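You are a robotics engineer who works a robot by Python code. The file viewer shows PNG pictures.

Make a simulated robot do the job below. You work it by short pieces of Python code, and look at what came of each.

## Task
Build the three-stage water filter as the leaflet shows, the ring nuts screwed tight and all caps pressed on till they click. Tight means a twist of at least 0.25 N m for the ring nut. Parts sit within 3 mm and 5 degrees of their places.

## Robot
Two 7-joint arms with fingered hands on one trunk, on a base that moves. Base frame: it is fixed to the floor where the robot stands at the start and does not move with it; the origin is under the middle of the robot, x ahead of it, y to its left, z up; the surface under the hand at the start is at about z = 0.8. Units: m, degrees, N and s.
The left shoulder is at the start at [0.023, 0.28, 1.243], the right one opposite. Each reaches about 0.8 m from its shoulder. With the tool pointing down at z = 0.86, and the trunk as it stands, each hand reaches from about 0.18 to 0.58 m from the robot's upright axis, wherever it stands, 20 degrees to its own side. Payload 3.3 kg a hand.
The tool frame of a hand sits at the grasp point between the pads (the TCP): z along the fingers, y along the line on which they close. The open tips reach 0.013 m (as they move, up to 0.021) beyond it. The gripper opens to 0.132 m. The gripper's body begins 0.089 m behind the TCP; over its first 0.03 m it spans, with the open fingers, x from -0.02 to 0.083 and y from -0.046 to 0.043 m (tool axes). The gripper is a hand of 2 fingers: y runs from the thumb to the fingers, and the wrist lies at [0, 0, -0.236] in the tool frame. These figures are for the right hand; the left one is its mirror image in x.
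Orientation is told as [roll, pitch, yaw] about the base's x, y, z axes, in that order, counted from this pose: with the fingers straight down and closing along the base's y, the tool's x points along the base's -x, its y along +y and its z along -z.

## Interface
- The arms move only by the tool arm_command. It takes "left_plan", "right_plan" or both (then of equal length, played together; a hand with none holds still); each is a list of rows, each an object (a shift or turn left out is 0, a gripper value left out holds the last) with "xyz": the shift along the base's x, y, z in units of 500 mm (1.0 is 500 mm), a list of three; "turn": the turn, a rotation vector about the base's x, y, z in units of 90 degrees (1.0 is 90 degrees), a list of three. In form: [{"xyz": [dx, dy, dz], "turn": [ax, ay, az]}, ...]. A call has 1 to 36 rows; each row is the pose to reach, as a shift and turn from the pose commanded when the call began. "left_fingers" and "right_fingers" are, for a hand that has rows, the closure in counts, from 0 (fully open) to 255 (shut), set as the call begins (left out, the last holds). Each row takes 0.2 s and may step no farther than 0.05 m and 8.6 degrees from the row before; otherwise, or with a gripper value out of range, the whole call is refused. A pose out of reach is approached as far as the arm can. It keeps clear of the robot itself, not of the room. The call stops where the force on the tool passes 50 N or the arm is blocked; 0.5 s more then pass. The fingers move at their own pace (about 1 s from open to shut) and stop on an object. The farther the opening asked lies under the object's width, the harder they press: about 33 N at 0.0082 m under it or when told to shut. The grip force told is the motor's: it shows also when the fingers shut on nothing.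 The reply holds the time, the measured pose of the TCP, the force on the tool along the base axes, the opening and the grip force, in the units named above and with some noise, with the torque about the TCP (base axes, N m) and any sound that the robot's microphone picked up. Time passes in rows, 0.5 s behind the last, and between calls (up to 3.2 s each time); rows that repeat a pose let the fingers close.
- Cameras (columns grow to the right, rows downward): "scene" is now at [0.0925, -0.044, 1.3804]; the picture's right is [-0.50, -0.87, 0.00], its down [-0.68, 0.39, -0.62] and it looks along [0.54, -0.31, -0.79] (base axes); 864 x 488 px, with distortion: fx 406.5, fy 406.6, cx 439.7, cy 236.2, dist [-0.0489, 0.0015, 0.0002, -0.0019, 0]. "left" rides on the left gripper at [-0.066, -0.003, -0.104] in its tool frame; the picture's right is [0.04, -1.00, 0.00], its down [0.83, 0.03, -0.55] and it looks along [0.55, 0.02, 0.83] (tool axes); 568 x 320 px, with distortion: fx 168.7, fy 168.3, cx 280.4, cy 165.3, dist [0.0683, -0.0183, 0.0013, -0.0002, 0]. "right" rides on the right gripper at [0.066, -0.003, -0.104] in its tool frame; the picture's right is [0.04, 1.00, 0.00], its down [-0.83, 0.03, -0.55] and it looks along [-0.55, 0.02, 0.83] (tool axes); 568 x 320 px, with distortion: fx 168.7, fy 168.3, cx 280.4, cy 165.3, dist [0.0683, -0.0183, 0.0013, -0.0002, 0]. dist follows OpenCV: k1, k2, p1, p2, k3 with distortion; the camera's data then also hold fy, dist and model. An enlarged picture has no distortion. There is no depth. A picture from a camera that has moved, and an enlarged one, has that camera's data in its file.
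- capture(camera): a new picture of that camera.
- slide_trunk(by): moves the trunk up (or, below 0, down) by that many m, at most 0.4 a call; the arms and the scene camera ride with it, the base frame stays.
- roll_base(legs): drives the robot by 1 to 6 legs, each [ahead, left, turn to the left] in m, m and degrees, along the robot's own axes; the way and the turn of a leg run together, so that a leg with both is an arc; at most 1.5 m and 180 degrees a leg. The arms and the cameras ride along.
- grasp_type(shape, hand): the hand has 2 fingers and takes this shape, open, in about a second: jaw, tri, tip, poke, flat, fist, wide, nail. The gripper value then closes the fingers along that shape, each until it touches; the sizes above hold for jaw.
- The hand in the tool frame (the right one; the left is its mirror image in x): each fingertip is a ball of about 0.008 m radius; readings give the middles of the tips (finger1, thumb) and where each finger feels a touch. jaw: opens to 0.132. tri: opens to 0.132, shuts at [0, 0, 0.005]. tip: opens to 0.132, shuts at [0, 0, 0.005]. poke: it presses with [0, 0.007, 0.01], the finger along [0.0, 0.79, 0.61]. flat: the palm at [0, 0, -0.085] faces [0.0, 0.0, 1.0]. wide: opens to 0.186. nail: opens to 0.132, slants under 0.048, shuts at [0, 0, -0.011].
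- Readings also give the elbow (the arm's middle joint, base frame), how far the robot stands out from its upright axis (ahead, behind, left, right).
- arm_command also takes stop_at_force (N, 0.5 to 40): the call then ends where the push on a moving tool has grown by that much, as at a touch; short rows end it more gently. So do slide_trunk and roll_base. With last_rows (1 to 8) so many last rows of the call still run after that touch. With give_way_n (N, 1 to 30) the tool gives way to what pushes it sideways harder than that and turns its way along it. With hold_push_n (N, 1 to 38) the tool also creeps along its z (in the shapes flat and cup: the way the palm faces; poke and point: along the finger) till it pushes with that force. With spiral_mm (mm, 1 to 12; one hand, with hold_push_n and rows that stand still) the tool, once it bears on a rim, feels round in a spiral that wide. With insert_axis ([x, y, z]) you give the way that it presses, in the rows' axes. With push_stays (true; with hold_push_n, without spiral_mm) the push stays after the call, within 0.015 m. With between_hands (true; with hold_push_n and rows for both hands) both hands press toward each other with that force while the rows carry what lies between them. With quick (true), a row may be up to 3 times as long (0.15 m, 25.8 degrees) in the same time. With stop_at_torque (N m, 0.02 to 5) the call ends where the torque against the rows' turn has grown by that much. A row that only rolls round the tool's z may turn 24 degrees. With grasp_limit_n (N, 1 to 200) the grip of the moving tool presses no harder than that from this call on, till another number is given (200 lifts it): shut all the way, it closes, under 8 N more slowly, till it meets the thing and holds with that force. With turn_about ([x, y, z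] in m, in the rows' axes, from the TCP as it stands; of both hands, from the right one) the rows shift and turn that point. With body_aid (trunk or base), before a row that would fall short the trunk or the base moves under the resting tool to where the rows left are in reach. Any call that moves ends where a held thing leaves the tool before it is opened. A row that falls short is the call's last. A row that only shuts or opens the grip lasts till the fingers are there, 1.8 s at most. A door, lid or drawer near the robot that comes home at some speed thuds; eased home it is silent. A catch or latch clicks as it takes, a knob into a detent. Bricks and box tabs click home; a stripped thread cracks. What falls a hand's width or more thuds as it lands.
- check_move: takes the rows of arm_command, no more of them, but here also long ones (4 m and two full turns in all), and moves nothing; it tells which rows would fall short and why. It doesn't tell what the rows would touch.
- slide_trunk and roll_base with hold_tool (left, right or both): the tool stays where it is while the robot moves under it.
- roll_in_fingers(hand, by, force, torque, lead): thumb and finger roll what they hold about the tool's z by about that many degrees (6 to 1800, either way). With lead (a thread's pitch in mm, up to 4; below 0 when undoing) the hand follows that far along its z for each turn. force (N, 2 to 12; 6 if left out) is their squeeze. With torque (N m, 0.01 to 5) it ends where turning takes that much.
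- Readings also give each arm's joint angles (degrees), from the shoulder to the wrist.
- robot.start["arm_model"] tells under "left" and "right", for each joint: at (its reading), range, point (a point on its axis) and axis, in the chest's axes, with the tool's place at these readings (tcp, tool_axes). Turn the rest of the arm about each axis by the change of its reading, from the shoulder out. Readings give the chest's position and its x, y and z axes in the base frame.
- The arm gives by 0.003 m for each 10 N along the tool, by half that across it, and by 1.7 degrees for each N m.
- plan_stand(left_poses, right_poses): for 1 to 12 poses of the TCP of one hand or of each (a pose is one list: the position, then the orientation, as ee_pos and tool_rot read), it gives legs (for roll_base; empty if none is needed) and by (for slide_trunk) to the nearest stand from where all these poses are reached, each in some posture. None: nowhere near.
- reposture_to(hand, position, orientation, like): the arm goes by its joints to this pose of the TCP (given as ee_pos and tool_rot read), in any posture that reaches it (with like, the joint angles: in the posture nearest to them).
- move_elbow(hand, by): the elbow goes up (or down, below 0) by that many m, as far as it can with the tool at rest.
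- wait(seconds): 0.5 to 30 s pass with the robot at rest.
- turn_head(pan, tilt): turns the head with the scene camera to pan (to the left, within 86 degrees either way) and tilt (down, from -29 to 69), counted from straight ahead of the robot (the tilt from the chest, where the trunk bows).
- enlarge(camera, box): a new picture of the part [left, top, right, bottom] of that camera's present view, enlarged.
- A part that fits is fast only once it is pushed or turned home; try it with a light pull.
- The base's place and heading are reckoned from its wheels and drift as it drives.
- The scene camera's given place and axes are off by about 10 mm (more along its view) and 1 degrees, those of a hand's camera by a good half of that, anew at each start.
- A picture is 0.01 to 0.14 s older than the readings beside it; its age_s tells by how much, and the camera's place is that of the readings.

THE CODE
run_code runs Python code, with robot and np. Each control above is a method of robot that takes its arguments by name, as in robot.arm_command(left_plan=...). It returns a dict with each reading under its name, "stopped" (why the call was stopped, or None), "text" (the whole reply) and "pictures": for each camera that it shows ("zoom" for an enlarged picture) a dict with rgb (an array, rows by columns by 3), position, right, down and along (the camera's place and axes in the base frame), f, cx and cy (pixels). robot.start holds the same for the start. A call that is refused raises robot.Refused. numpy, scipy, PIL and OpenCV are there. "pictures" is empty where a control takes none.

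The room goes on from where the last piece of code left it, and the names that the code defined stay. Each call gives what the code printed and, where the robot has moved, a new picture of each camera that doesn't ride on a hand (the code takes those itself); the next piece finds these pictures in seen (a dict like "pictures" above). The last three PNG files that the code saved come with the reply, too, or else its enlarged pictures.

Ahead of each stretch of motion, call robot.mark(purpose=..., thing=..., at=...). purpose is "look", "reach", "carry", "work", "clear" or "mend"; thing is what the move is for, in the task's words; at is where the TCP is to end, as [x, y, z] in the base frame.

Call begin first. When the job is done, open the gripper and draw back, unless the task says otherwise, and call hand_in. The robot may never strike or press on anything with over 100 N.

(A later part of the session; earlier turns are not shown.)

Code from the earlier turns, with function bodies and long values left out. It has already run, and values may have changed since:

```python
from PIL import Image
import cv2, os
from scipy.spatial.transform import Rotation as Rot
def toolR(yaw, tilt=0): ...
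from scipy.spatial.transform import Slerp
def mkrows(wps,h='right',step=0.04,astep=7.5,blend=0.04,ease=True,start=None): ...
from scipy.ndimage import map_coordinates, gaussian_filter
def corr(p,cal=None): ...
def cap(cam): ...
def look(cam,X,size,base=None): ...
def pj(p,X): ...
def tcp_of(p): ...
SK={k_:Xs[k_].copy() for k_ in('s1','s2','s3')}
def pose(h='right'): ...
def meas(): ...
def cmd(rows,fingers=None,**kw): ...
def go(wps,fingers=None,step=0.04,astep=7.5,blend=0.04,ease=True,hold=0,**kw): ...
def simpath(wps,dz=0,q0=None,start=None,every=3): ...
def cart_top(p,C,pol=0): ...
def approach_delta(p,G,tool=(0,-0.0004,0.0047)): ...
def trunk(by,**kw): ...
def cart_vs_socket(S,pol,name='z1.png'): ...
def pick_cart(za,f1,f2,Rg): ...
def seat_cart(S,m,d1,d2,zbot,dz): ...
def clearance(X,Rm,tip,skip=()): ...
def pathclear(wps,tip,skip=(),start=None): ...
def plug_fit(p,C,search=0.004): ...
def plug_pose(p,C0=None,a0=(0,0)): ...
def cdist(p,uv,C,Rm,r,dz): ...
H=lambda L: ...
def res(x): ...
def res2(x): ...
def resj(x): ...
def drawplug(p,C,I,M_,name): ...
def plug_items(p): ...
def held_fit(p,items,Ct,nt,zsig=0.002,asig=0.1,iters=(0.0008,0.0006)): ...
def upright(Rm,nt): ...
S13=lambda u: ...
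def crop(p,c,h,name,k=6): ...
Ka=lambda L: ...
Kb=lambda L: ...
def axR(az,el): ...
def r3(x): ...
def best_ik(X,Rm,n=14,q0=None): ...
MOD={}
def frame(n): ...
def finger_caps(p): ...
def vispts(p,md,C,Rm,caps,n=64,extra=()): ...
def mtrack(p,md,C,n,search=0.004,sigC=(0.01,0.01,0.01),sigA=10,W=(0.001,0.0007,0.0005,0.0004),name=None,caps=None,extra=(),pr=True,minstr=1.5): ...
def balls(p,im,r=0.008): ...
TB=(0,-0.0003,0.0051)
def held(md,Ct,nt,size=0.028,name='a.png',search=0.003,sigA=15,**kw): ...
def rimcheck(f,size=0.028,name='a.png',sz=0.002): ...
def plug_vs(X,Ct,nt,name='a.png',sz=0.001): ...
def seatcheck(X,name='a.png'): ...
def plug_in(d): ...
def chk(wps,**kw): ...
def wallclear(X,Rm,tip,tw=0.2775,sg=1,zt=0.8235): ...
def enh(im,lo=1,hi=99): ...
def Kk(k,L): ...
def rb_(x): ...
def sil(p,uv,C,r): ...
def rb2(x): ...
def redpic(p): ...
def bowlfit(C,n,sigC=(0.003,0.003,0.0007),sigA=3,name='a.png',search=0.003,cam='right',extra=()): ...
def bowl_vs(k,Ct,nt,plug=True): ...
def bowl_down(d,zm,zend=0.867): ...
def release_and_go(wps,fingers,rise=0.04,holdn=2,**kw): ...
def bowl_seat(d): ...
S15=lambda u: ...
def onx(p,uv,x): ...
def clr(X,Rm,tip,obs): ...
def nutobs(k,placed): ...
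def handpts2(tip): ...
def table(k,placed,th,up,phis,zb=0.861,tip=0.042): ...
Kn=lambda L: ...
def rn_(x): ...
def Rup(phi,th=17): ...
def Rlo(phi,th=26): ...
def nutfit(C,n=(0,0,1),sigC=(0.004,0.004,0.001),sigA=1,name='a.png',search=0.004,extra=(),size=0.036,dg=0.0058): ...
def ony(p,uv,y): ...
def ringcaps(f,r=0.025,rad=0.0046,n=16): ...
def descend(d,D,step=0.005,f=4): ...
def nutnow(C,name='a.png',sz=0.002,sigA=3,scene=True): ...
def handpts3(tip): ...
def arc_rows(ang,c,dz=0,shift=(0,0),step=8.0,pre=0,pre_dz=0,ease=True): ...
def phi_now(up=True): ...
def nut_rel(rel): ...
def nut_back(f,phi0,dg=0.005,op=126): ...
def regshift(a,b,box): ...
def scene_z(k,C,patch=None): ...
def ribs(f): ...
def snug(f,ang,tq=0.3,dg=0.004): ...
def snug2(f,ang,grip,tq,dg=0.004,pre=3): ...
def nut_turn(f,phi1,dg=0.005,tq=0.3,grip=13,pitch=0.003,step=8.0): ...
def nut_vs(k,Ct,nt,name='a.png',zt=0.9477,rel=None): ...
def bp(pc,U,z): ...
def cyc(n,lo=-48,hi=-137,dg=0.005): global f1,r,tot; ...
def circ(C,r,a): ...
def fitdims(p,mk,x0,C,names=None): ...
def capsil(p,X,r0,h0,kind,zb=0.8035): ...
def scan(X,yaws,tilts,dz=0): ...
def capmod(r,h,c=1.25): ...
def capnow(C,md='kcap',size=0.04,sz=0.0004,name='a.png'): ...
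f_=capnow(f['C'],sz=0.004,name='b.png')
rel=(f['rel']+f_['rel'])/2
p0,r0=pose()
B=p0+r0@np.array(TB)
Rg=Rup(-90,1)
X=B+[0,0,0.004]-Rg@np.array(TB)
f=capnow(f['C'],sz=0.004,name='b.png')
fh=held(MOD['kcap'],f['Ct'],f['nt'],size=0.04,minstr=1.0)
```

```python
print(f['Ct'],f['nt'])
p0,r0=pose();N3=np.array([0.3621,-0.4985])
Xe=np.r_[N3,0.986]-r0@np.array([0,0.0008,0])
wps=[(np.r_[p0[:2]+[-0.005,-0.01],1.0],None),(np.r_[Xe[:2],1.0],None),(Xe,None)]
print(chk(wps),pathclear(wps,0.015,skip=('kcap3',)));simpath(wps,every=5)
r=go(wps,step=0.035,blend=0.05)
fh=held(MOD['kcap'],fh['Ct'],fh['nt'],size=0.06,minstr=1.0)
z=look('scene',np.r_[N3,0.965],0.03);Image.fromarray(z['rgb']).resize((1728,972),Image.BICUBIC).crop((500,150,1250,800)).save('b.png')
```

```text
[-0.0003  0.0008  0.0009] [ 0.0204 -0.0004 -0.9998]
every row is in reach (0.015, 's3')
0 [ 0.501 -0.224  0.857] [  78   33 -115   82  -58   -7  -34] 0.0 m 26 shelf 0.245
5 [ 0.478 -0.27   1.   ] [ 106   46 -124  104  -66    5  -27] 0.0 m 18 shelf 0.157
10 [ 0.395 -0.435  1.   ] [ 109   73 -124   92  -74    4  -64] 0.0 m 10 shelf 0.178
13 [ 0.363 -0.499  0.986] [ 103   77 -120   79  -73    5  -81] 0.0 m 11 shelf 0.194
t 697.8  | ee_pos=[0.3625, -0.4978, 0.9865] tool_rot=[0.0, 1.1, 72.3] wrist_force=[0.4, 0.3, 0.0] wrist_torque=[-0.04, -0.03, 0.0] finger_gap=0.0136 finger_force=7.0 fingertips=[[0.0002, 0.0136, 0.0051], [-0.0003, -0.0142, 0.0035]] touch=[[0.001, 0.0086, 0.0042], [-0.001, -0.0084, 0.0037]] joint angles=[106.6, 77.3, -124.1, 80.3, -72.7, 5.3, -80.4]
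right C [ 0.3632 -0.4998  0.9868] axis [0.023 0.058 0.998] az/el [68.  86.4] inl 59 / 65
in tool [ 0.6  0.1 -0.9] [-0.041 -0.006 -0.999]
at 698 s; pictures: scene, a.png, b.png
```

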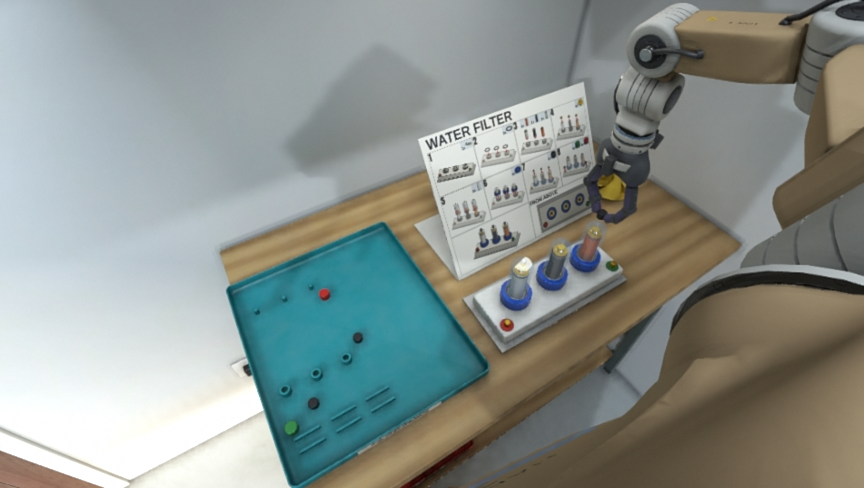

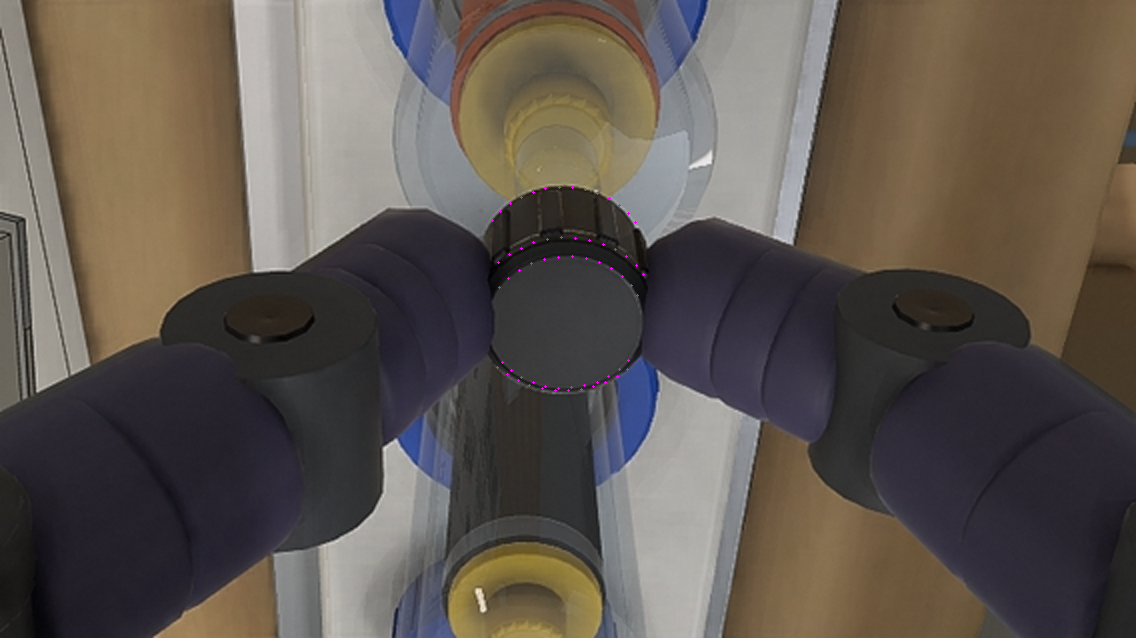

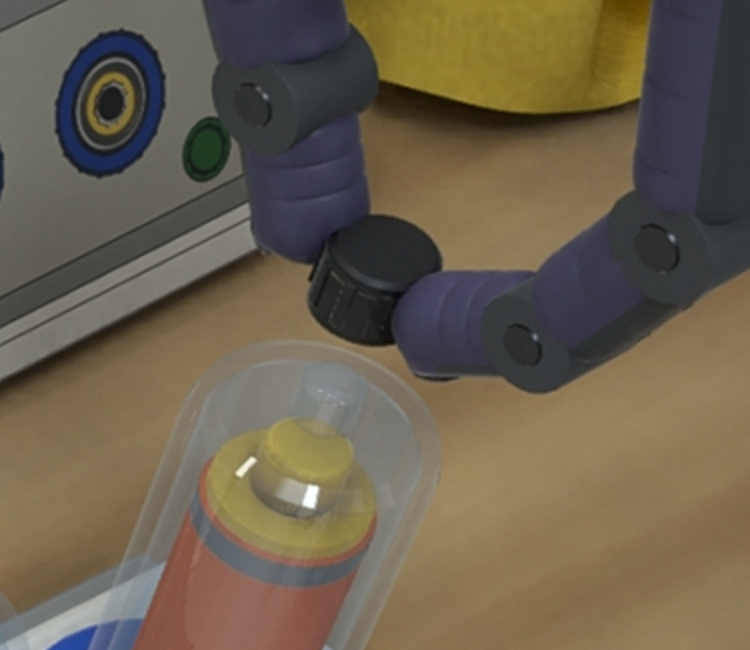

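```python
def tri2(rays):
    A_=np.zeros((3,3));b_=np.zeros(3)
    for o,v,w in rays:
        v=v/np.linalg.norm(v);M=(np.eye(3)-np.outer(v,v))*w;A_+=M;b_+=M@o
    X=np.linalg.solve(A_,b_);return X,[round(float(np.linalg.norm(np.cross(X-o,v/np.linalg.norm(v))))*1e3,2) for o,v,w in rays]
def overlay2(f,*gs):
    im=f['im'].copy()
    for g,c in zip(gs,[(0,255,0),(255,0,0)]): im[(g['im']==[255,0,255]).all(2)]=c
    return im
def capsolid(f,r,h): return [(f['C']-f['n']*min(r,h/2)*0.9,f['C']-f['n']*(h-min(r,h/2)*0.9),r*1.12)]
def cap_vs(k,Ct,nt,md='kcap',sigA=3):
    p=cap('right');Pc,Rc_=tcp_of(p);S=np.r_[SK[k][:2]+[0.001,0.0005],0.932];za=look('right',(Pc+Rc_@Ct+S)/2,0.06,p);Pc,Rc_=tcp_of(za)
    f=mtrack(za,MOD[md],Pc+Rc_@Ct,Rc_@nt,search=0.002,sigC=(0.002,)*3,sigA=sigA,minstr=1.0);ex=capsolid(f,0.009,0.012)
    h=mtrack(za,MOD['plugin'],S,[0,0,1],search=0.004,sigC=(0.003,0.003,0.0004),sigA=0.3,extra=ex,minstr=1.0)
    g=mtrack(za,MOD['btop'],h['C']+[0,0,0.0143],[0,0,1],search=0.002,sigC=(0.002,0.002,0.0004),sigA=0.3,extra=ex,minstr=0.8)
    Image.fromarray(overlay2(f,g,h)).save('a.png')
    zs=look('scene',(f['C']+S)/2,0.03)
    h2=mtrack(zs,MOD['plugin'],h['C'],[0,0,1],search=0.005,sigC=(0.004,0.004,0.0004),sigA=0.3,minstr=1.0);sh=h2['C']-h['C']
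    g2=mtrack(zs,MOD['btop'],g['C']+sh,[0,0,1],search=0.002,sigC=(0.002,0.002,0.0004),sigA=0.3,extra=ex,minstr=0.8)
    f2=mtrack(zs,MOD[md],f['C']+sh,f['n'],search=0.003,sigC=(0.003,0.003,0.001),sigA=sigA,minstr=1.0)
    u=(pj(corr(zs),(f2['C']+g2['C'])/2)[0]*2).astype(int);Image.fromarray(cv2.resize(overlay2(f2,g2,h2)[u[1]-220:u[1]+260,u[0]-240:u[0]+240],(960,960),interpolation=cv2.INTER_CUBIC)).save('b.png')
    o1=corr(za)['position'];o2=corr(zs)['position'];out={}
    for nm,a1,a2 in(('plug',h,h2),('bowl',g,g2)):
        s_=a2['C']-a1['C'];X,e=tri2([(o1,f['C']-o1,1),(o2-s_,f2['C']-o2,0.5)]);out[nm]=a1['C']-X
        print(nm,'from cap top',((a1['C']-X)*1e3).round(1),'miss',e,'cap in tool',(Rc_.T@(X-Pc)*1e3).round(1))
    print('bowl-plug hand',((g['C']-h['C'])*1e3).round(1),'scene',((g2['C']-h2['C'])*1e3).round(1),'axes',f['n'].round(3),f2['n'].round(3))
    return out,f,g,h,f2
MOD['kcap']=capmod(8.7,12.0)
out,fc,g,h,f2=cap_vs('s3',np.array([0,0.0001,0.001]),np.array([0.02,0,-1]))
```

```text
right C [ 0.3634 -0.4986  0.9848] axis [0.012 0.043 0.999] az/el [74.6 87.4] inl 56 / 59
right C [ 0.3624 -0.4992  0.9319] axis [0. 0. 1.] az/el [25.6 90. ] inl 116 / 152
right C [ 0.3628 -0.4998  0.9462] axis [0. 0. 1.] az/el [50.4 90. ] inl 82 / 138
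scene C [ 0.3626 -0.497   0.9319] axis [ 0.001 -0.     1.   ] az/el [-18.4  90. ] inl 128 / 157
scene C [ 0.3635 -0.4994  0.9462] axis [ 0.    -0.001  1.   ] az/el [-83.6  89.9] inl 109 / 211
scene C [ 0.364  -0.4969  0.9849] axis [0.046 0.083 0.995] az/el [61.2 84.5] inl 49 / 59
plug from cap top [ -1.   -0.4 -53.2] miss [0.12, 0.25] cap in tool [-0.5  0.1  0.7]
bowl from cap top [ -0.6  -1.6 -38. ] miss [0.03, 0.05] cap in tool [-1.   0.3  1.8]
bowl-plug hand [ 0.4 -0.7 14.2] scene [ 0.8 -2.3 14.3] axes [0.012 0.043 0.999] [0.046 0.083 0.995]
at 698 s; pictures: a.png, b.png
```

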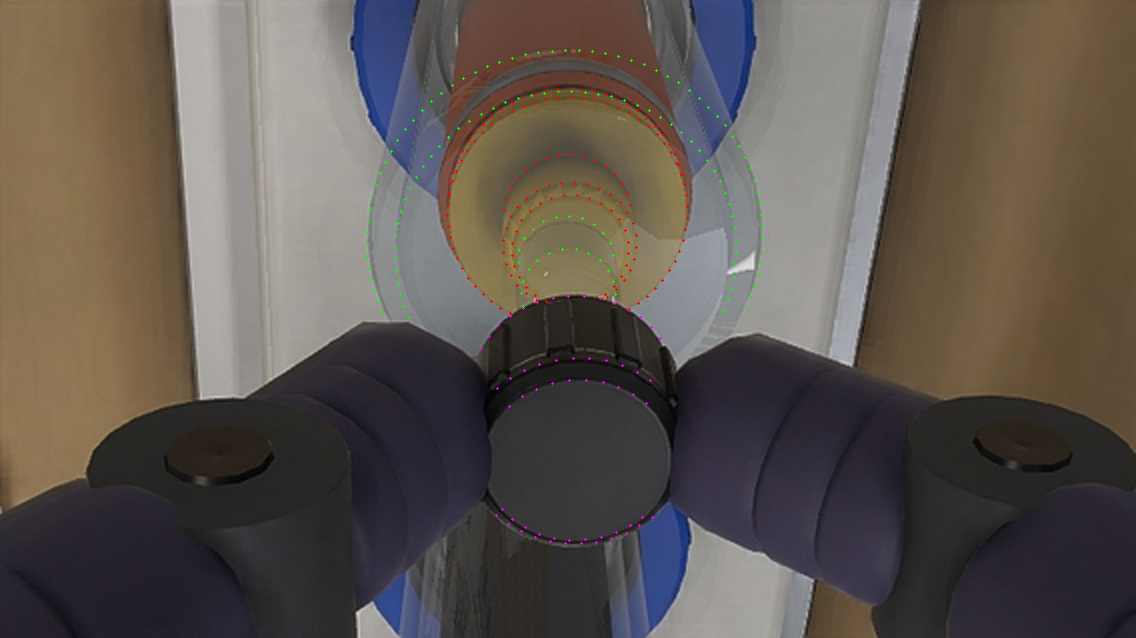

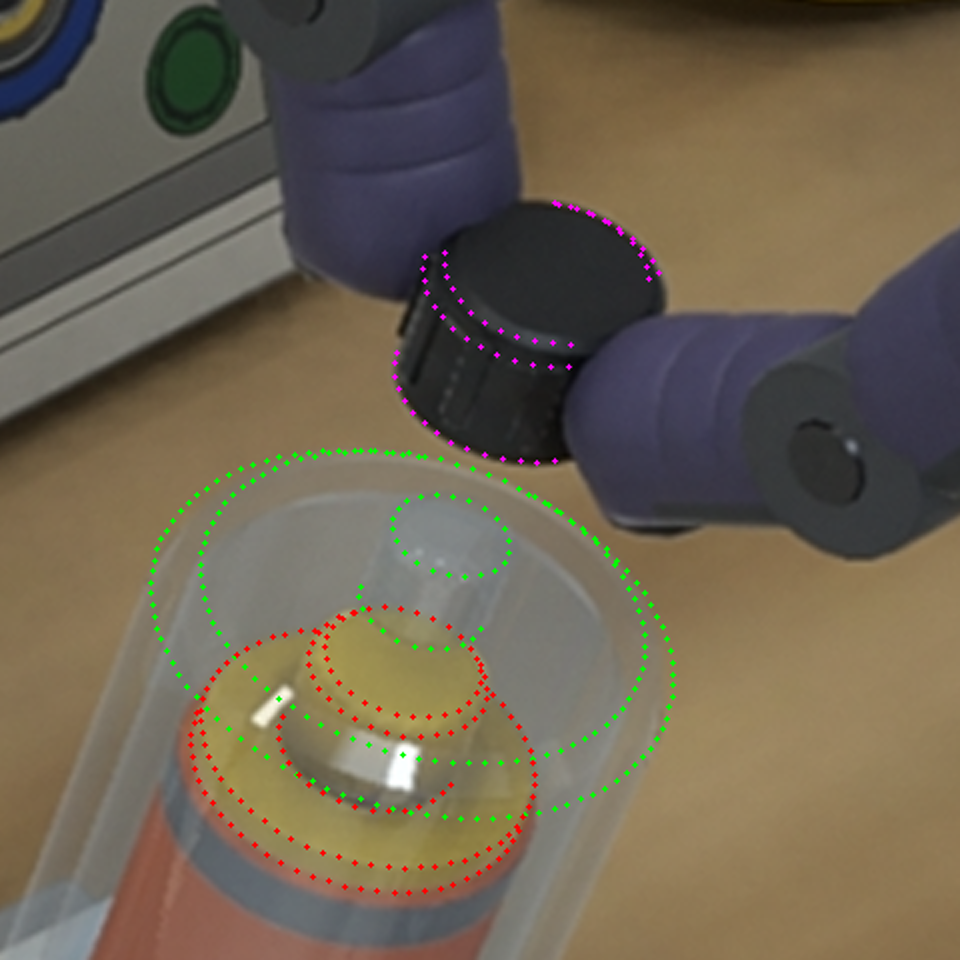

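```python
def place_step(Ct,nt,d,lev=1.0):
    """move so that the held point Ct shifts by d, turning the held axis nt upright"""
    p0,r0=pose();Ru=upright(r0,nt);Ru=Slerp([0,1],Rot.from_matrix(np.array([r0,Ru])))(lev).as_matrix()
    X=p0+r0@Ct+np.array(d)-Ru@Ct
    return go([(X,Ru)],step=0.006,astep=3)
Ct=np.array([-0.0008,0.0002,0.0013]);p0,r0=pose();nt=r0.T@np.array([0.022,0.055,1]);nt/=np.linalg.norm(nt)
r=place_step(Ct,nt,[-0.0005,-0.0014,-0.0135])
out,fc,g,h,f2=cap_vs('s3',Ct,nt)
```

```text
t 699.0  | ee_pos=[0.3633, -0.5002, 0.9724] tool_rot=[-0.6, -2.4, 72.4] wrist_force=[0.3, 0.4, -0.2] wrist_torque=[-0.01, -0.01, 0.03] finger_gap=0.0136 finger_force=7.1 fingertips=[[0.0002, 0.0136, 0.0051], [-0.0003, -0.0142, 0.0035]] touch=[[0.0006, 0.0078, 0.004], [-0.0016, -0.0081, 0.0045]] joint angles=[103.4, 77.2, -124.4, 76.2, -68.7, 10.1, -83.7]
right C [ 0.3632 -0.4982  0.9706] axis [-0.005 -0.014  1.   ] az/el [-109.9   89.1] inl 56 / 58
right C [ 0.3614 -0.5011  0.932 ] axis [0.001 0.    1.   ] az/el [ 9.4 90. ] inl 79 / 144
right C [ 0.3628 -0.4992  0.9462] axis [-0.  0.  1.] az/el [177.1  90. ] inl 55 / 110
scene C [ 0.3627 -0.4971  0.9319] axis [ 0. -0.  1.] az/el [-23.7  90. ] inl 134 / 157
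scene C [ 0.3629 -0.4927  0.946 ] axis [ 0.001 -0.     1.   ] az/el [-4.8 90. ] inl 80 / 168
scene C [ 0.3635 -0.4984  0.9711] axis [-0.002  0.048  0.999] az/el [92.2 87.3] inl 50 / 57
plug from cap top [ -1.   -1.1 -41.4] miss [0.32, 0.63] cap in tool [ 1.2  0.3 -1.7]
bowl from cap top [  0.2   1.7 -28.8] miss [0.05, 0.09] cap in tool [ 1.9 -0.2 -3.3]
bowl-plug hand [ 1.4  1.8 14.2] scene [ 0.2  4.4 14.1] axes [-0.005 -0.014  1.   ] [-0.002  0.048  0.999]
at 699 s; pictures: scene, a.png, b.png
```

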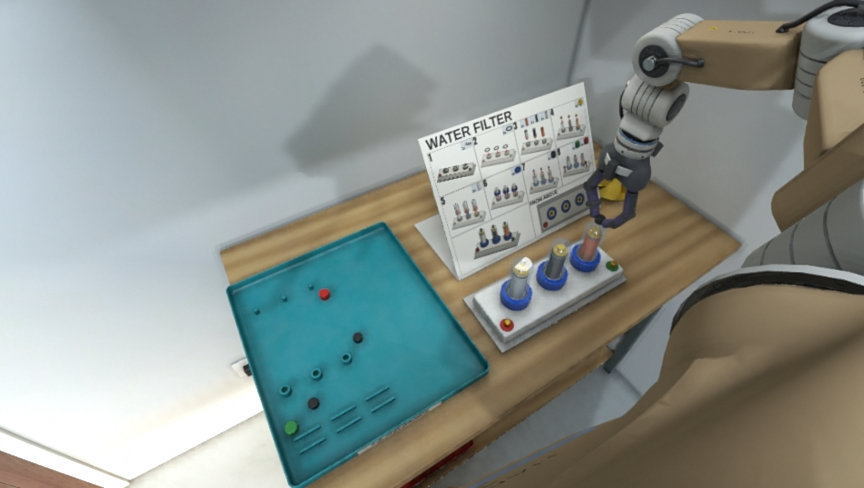

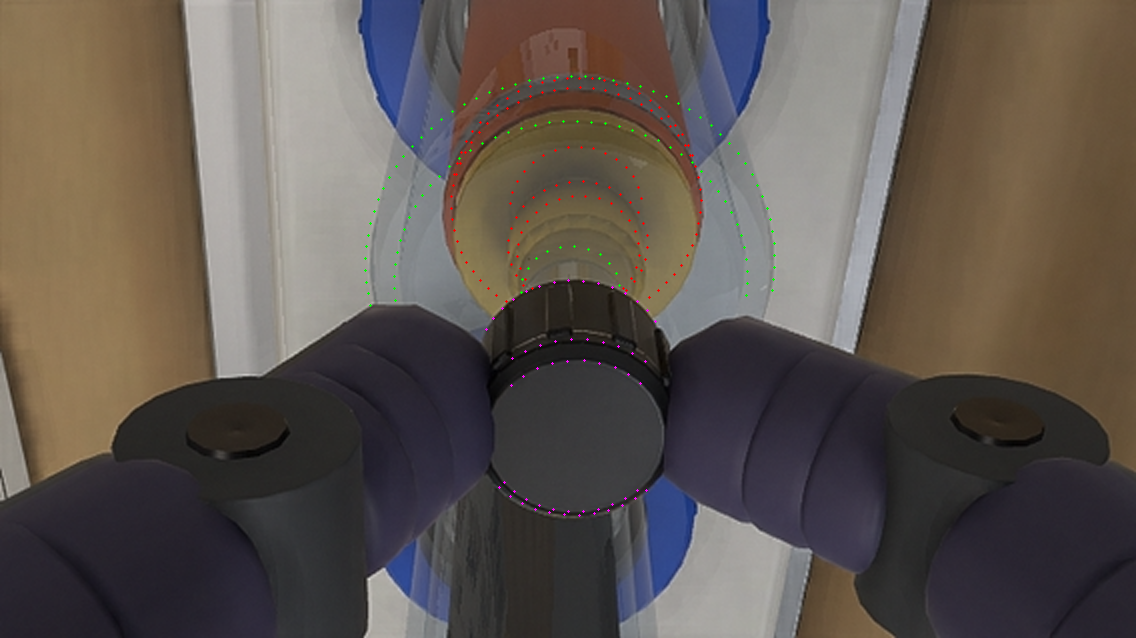

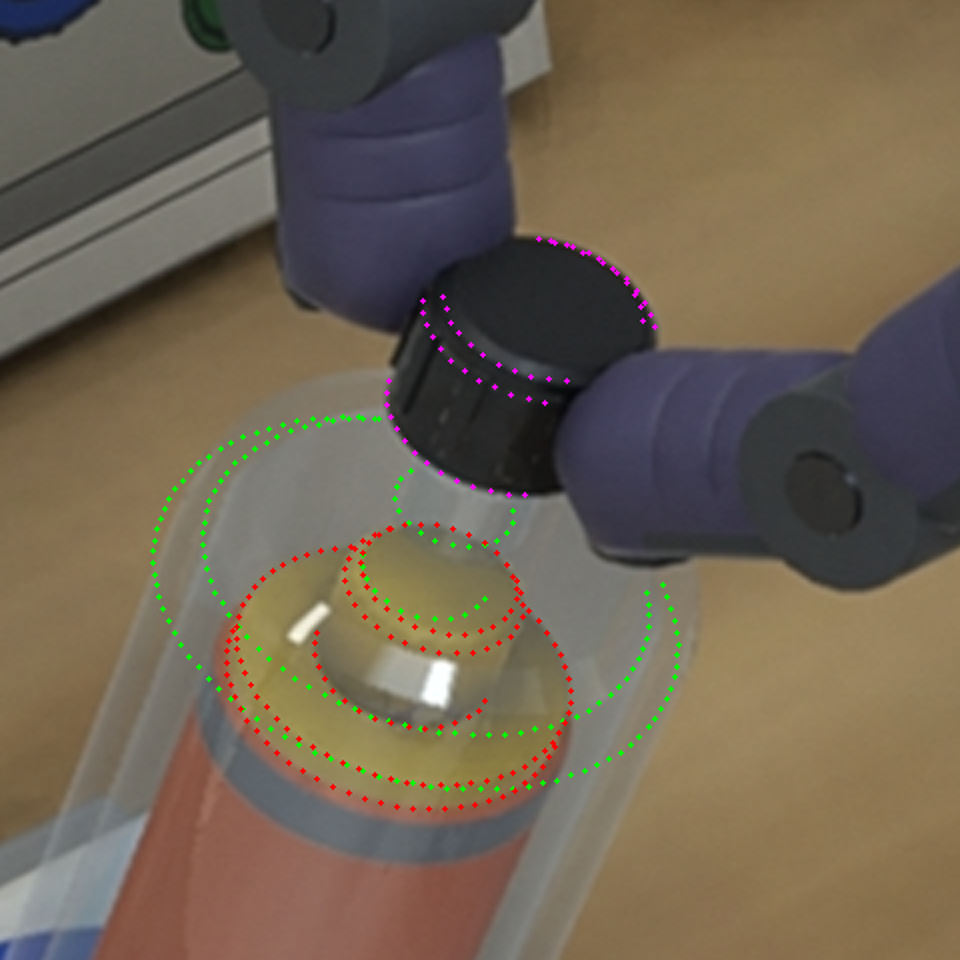

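```python
def plugfit(p,S,ex,search=0.004):
    """plug centre: several starts along the view, best inlier share by colour check"""
    best=None;o=corr(p)['position'];a=(S-o)[:2];a=np.r_[a/np.linalg.norm(a),0]
    for s in(-0.003,-0.0015,0,0.0015,0.003):
        h=mtrack(p,MOD['plugin'],S+a*s,[0,0,1],search=0.0012,sigC=(0.003,0.003,0.0004),sigA=0.3,extra=ex,minstr=1.0,pr=False)
        pc=corr(p);an=np.arctan2(-a[1],-a[0])+np.radians(np.arange(-80,81,5));img=p['rgb'].astype(float)
        def yel(r_,dz):
            u=pj(pc,circ(h['C']+[0,0,dz],r_,an));c=[map_coordinates(img[...,k],[u[:,1],u[:,0]],order=1) for k in range(3)];return np.mean((c[1]-c[2])-np.abs(c[0]-c[1])*0.7)
        sc=yel(0.0125,-0.0029)-yel(0.0136,-0.0029)
        if best is None or sc>best[0]: best=(sc,h)
    print(p['cam'],'plug',best[1]['C'].round(4),round(best[0],1));return best[1]
def two_view(f,f2,h,h2,name=True):
    za=f['p'];o1=corr(za)['position'];o2=corr(f2['p'])['position'];Pc,Rc_=tcp_of(za)
    X,e=tri2([(o1,f['C']-o1,1),(o2-(h2['C']-h['C']),f2['C']-o2,0.5)]);print('target from cap top',((h['C']-X)*1e3).round(1),'miss',e,'cap in tool',(Rc_.T@(X-Pc)*1e3).round(1));return h['C']-X,Rc_.T@(X-Pc)
h2=plugfit(f2['p'],np.array([0.3627,-0.4971,0.932]),[]);h=plugfit(fc['p'],np.array([0.3622,-0.4987,0.932]),capsolid(fc,0.009,0.012))
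Image.fromarray(overlay2(fc,h)).save('a.png');D,Ct2=two_view(fc,f2,h,h2)
```

```text
scene plug [ 0.3627 -0.4971  0.9319] 38.7
right plug [ 0.3624 -0.4979  0.9319] 35.2
target from cap top [ -0.7   0.9 -39.6] miss [0.05, 0.1] cap in tool [-0.2  0.   0.2]
at 699 s; pictures: a.png
```

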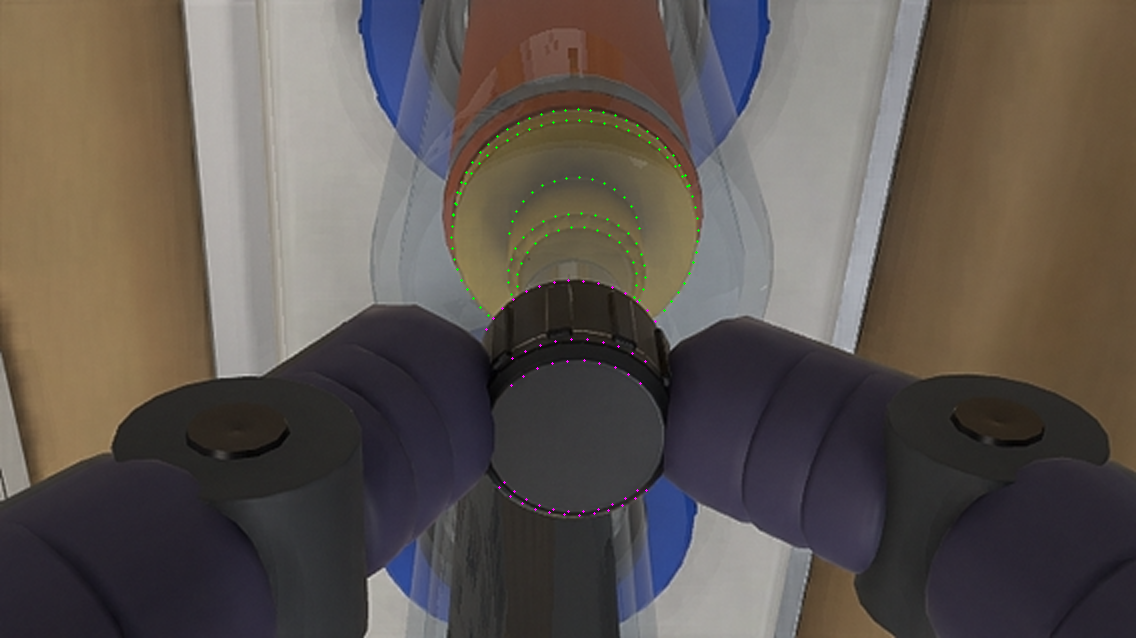

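```python
r=descend([-0.0001,0],0.0125,0.002,f=4);print(r.get('heard'))
def capview(k,Ct,nt,md='kcap'):
    p=cap('right');Pc,Rc_=tcp_of(p);za=look('right',Pc+Rc_@Ct-[0,0,0.012],0.06,p);Pc,Rc_=tcp_of(za)
    f=mtrack(za,MOD[md],Pc+Rc_@Ct,Rc_@nt,search=0.002,sigC=(0.002,)*3,sigA=3,minstr=1.0);ex=capsolid(f,0.009,0.012)
    S=np.r_[SK[k][:2]+[0.0013,0.0008],0.932];h=plugfit(za,S,ex);Image.fromarray(overlay2(f,h)).save('a.png')
    zs=look('scene',(f['C']+S)/2,0.03);h2=mtrack(zs,MOD['plugin'],h['C'],[0,0,1],search=0.005,sigC=(0.004,0.004,0.0004),sigA=0.3,minstr=1.0,extra=ex)
    f2=mtrack(zs,MOD[md],f['C']+h2['C']-h['C'],f['n'],search=0.003,sigC=(0.003,0.003,0.001),sigA=3,minstr=1.0)
    u=(pj(corr(zs),f2['C']-[0,0,0.015])[0]*2).astype(int);Image.fromarray(cv2.resize(overlay2(f2,h2)[u[1]-200:u[1]+200,u[0]-240:u[0]+240],(960,800),interpolation=cv2.INTER_CUBIC)).save('b.png')
    D,Ct2=two_view(f,f2,h,h2);n=(f['n']+f2['n']);n/=np.linalg.norm(n);print('axis',n.round(3));return D,Ct2,Rc_.T@n
D,Ct,nt=capview('s3',Ct2,nt)
```

```text
t 701.0 STOP:stopped in row 6 (right hand): the force on the tool changed by as much as was asked; the commanded pose now l | ee_pos=[0.3614, -0.4995, 0.9607] tool_rot=[-0.6, -2.4, 72.4] wrist_force=[-0.9, 1.2, 0.2] wrist_torque=[-0.05, 0.04, 0.05] finger_gap=0.015 finger_force=7.0 fingertips=[[-0.0004, 0.0138, 0.0048], [-0.0003, -0.0142, 0.0035]] touch=[[0.0005, 0.0093, 0.0034], [0.0005, -0.008, 0.0028]] joint angles=[100.9, 76.5, -124.7, 75.4, -66.0, 10.6, -83.3]
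None
right C [ 0.3616 -0.4988  0.9618] axis [0.004 0.014 1.   ] az/el [73.9 89.1] inl 52 / 62
right plug [ 0.3609 -0.4981  0.932 ] 30.6
scene C [ 0.362  -0.4944  0.932 ] axis [-0.  0.  1.] az/el [136.  90.] inl 86 / 150
scene C [ 0.3628 -0.4976  0.9621] axis [-0.003  0.002  1.   ] az/el [145.2  89.8] inl 46 / 60
target from cap top [ -0.4   1.8 -31.4] miss [0.05, 0.1] cap in tool [ 0.3  0.3 -2.1]
axis [0.001 0.008 1.   ]
at 701 s; pictures: scene, a.png, b.png
```

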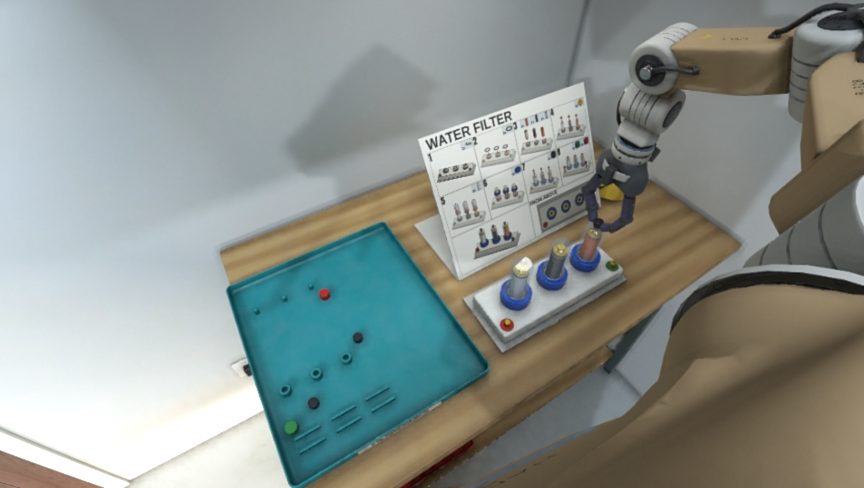

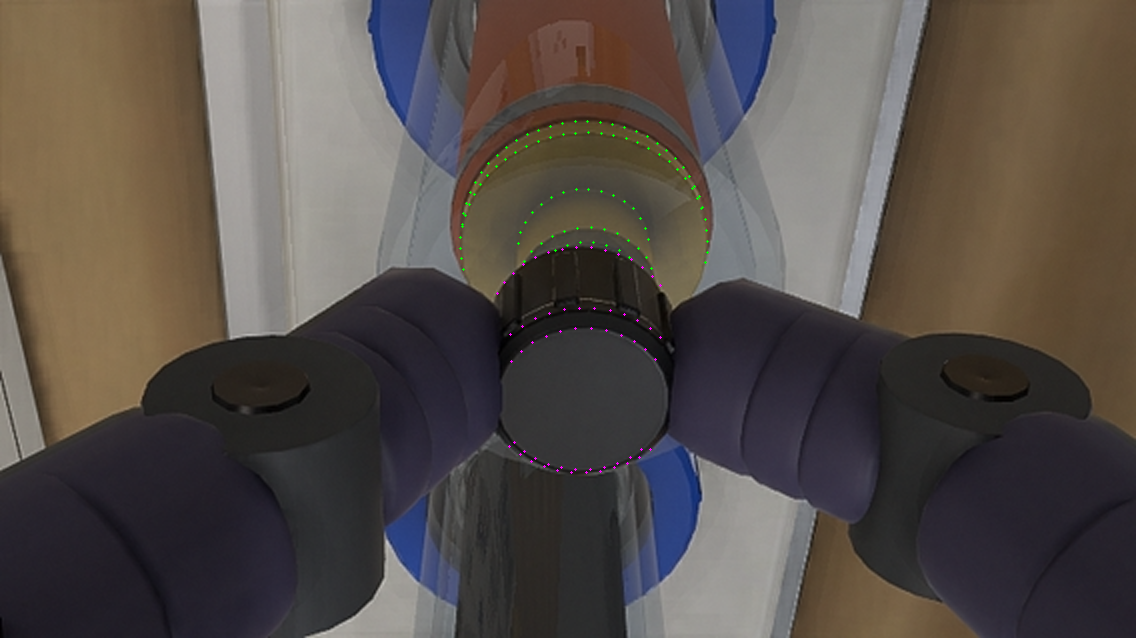

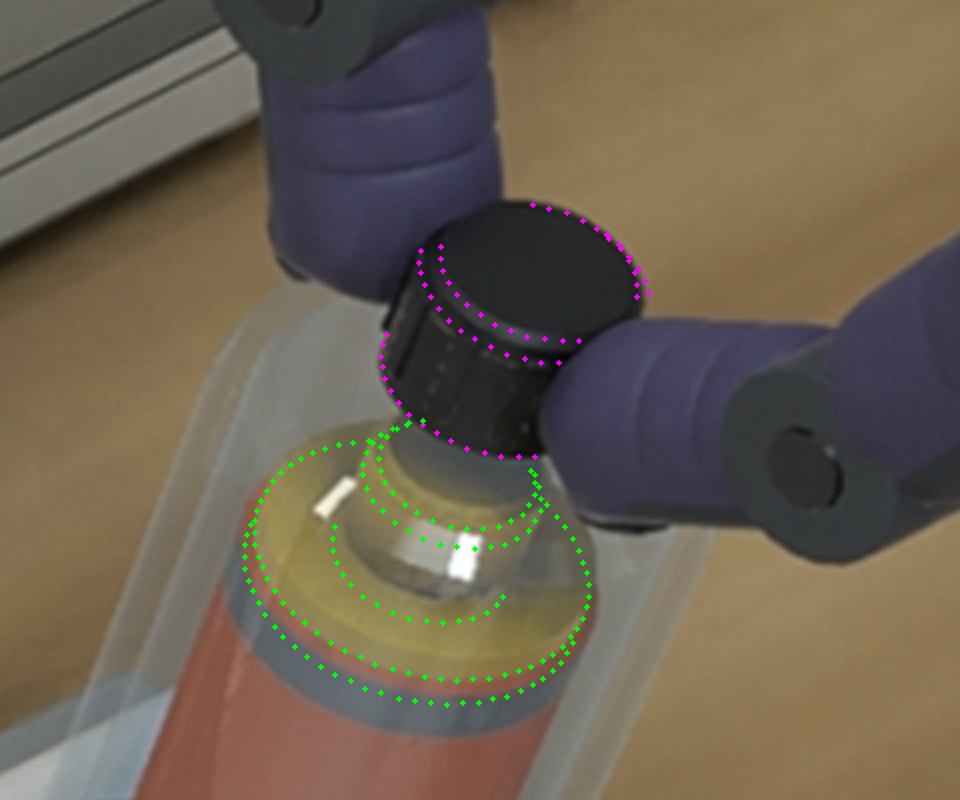

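```python
pm,rm=meas();Ccap=pm+rm@np.array([0,0.0002,-0.0012]);print(Ccap)
robot.mark(purpose='work',thing='black cap',at=[0.362,-0.499,0.971])
p0,r0=pose();Rv=toolR(72.4,0)
Xp=p0+r0@np.array([0,0.0002,-0.0012])+[0,0,0.0185]
r=cmd([{'xyz':[0,0,0]}]+mkrows([(p0+[0,0,0.012],None),(Xp,Rv)],step=0.008,blend=0.004),200,grasp_limit_n=200)
r=cmd([{'xyz':[0,0,0]}],255)
def topview(C,md='kcap',size=0.05):
    za=look('right',C,size);f=mtrack(za,MOD[md],C,[0,0,1],search=0.003,sigC=(0.003,0.003,0.0007),sigA=3,minstr=1.0);Image.fromarray(balls(za,f['im'])).save('a.png')
    zs=look('scene',C,0.03);u=(pj(corr(zs),C-[0,0,0.005])[0]*2).astype(int);im=cv2.resize(zs['rgb'],None,fx=2,fy=2,interpolation=cv2.INTER_CUBIC)
    Image.fromarray(cv2.resize(im[u[1]-200:u[1]+200,u[0]-240:u[0]+240],(960,800),interpolation=cv2.INTER_CUBIC)).save('b.png')
    Pc,Rc_=tcp_of(za);print('cap top from TCP',((f['C']-Pc)*1e3).round(1));return f
f=topview(Ccap)
```

```text
[ 0.3614 -0.4995  0.9623]
t 703.6  | ee_pos=[0.3636, -0.499, 0.9801] tool_rot=[0.2, -0.3, 72.3] wrist_force=[0.2, 0.4, -0.7] wrist_torque=[0.04, 0.01, 0.01] finger_gap=0.0289 finger_force=0.0 fingertips=[[-0.0002, 0.0228, 0.0053], [-0.0005, -0.0233, 0.0044]] joint angles=[104.3, 76.4, -123.5, 77.2, -71.6, 7.8, -82.2]
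t 705.1  | ee_pos=[0.3634, -0.499, 0.98] tool_rot=[0.2, -0.3, 72.3] wrist_force=[0.2, 0.0, 0.2] mean force=[-0.06, 0.03, -0.02] wrist_torque=[0.01, 0.02, -0.01] finger_gap=0.0 finger_force=32.8 fingertips=[[0.0001, 0.0047, 0.0053], [0.0001, -0.0075, 0.0036]] joint angles=[104.3, 76.4, -123.5, 77.2, -71.5, 7.8, -82.3]
right C [ 0.3622 -0.5009  0.9622] axis [ 0.001 -0.     1.   ] az/el [-17.5  90. ] inl 31 / 44
cap top from TCP [ -0.7   0.5 -17.4]
at 705 s; pictures: scene, a.png, b.png
```

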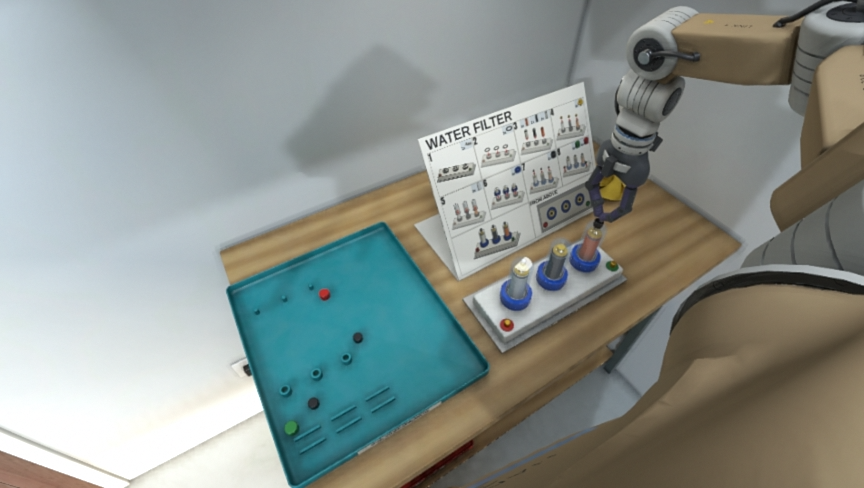

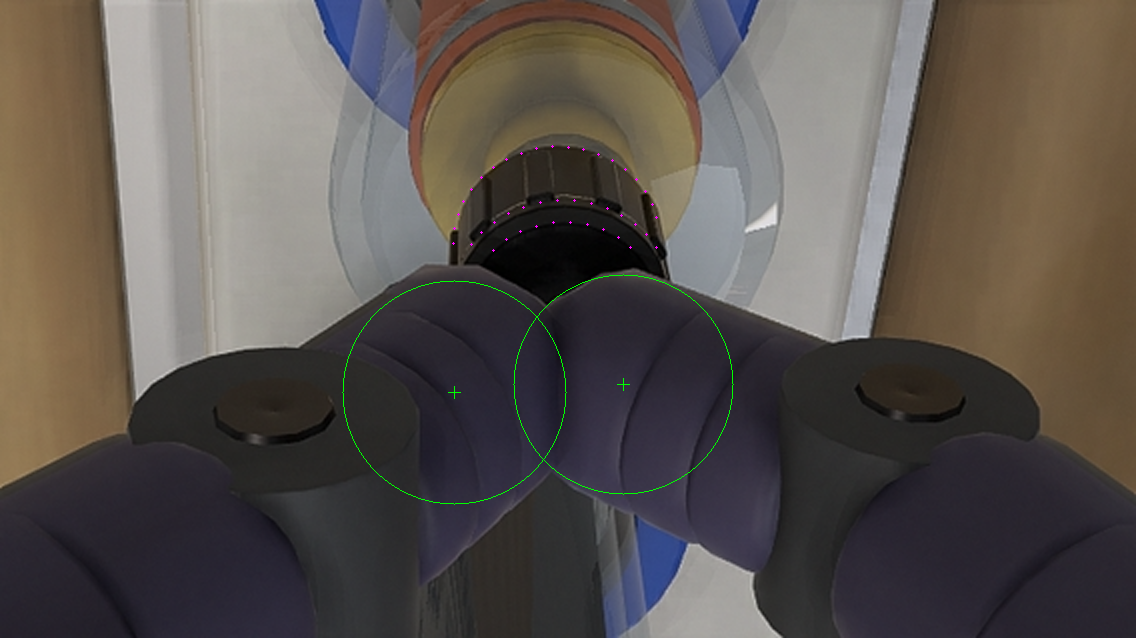

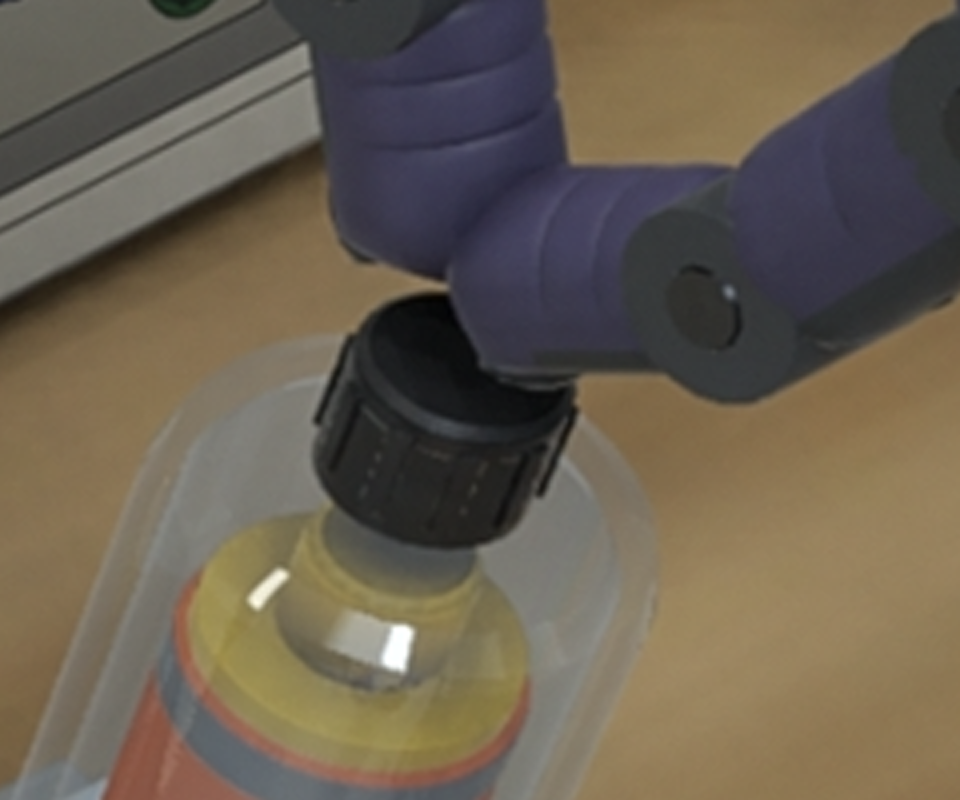

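```python
r=descend([-0.0024,0.001],0.014,0.002,f=18);print(r['text'][:900])
f=topview(f['C']-[0,0,0.002])
```

```text
t 707.3 STOP:stopped in row 7 (right hand): the force on the tool changed by as much as was asked; the commanded pose now l | ee_pos=[0.3614, -0.4986, 0.9745] tool_rot=[0.3, -0.3, 72.4] wrist_force=[-0.6, -1.2, 2.8] wrist_torque=[-0.01, 0.01, 0.02] finger_gap=0.0 finger_force=33.1 fingertips=[[0.0001, 0.0047, 0.0053], [-0.0002, -0.0047, 0.003]] joint angles=[103.1, 76.7, -123.3, 77.5, -70.6, 7.5, -82.1]
   extra {'heard': 'snap'}
time: 707.3
left_ee_pos: [0.4806, 0.4425, 1.1864]
left_tool_rot: [0.1, 0.1, -10.9]
left_wrist_force: [-0.6, -0.5, 0.2]
left_wrist_torque: [0.01, 0.02, -0.01]
left_finger_gap: 0.1318
left_finger_force: 0.1
left_shape: jaw
left_fingertips: [[-0.0003, 0.0735, 0.0043], [0.0005, -0.0758, 0.0052]]
left_joint angles: [151.9, 60.2, -120.3, 141.7, -84.2, 36.9, -104.6]
left_elbow: [0.3916, 0.6372, 1.4814]
right_ee_pos: [0.3614, -0.4986, 0.9745]
right_tool_rot: [0.3, -0.3, 72.4]
right_wrist_force: [-0.6, -1.2, 2.8]
right_wrist_torque: [-0.01, 0.01, 0.02]
right_finger_gap: 0.0
right_finger_force: 33.1
right_shape: jaw
right_fingertips: [[0.0001, 0.0047, 0.0053], [-0.0002, -0.0047, 0.003]]
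right_joint angles: [103.1, 76.7, -123.3, 77.5, -70.6, 7.5, -82.1]
right_elbow: [0.1836, -0.4223, 1.3468]
right joints allow a turn about the tool's z of: [260.0, -90.0]
trunk travel left (down, up): [-0.622, 0.139
right C [ 0.3619 -0.4984  0.9603] axis [-0.013  0.025  1.   ] az/el [118.   88.4] inl 29 / 38
cap top from TCP [  1.4   0.2 -14.2]
at 707 s; pictures: scene, a.png, b.png
```

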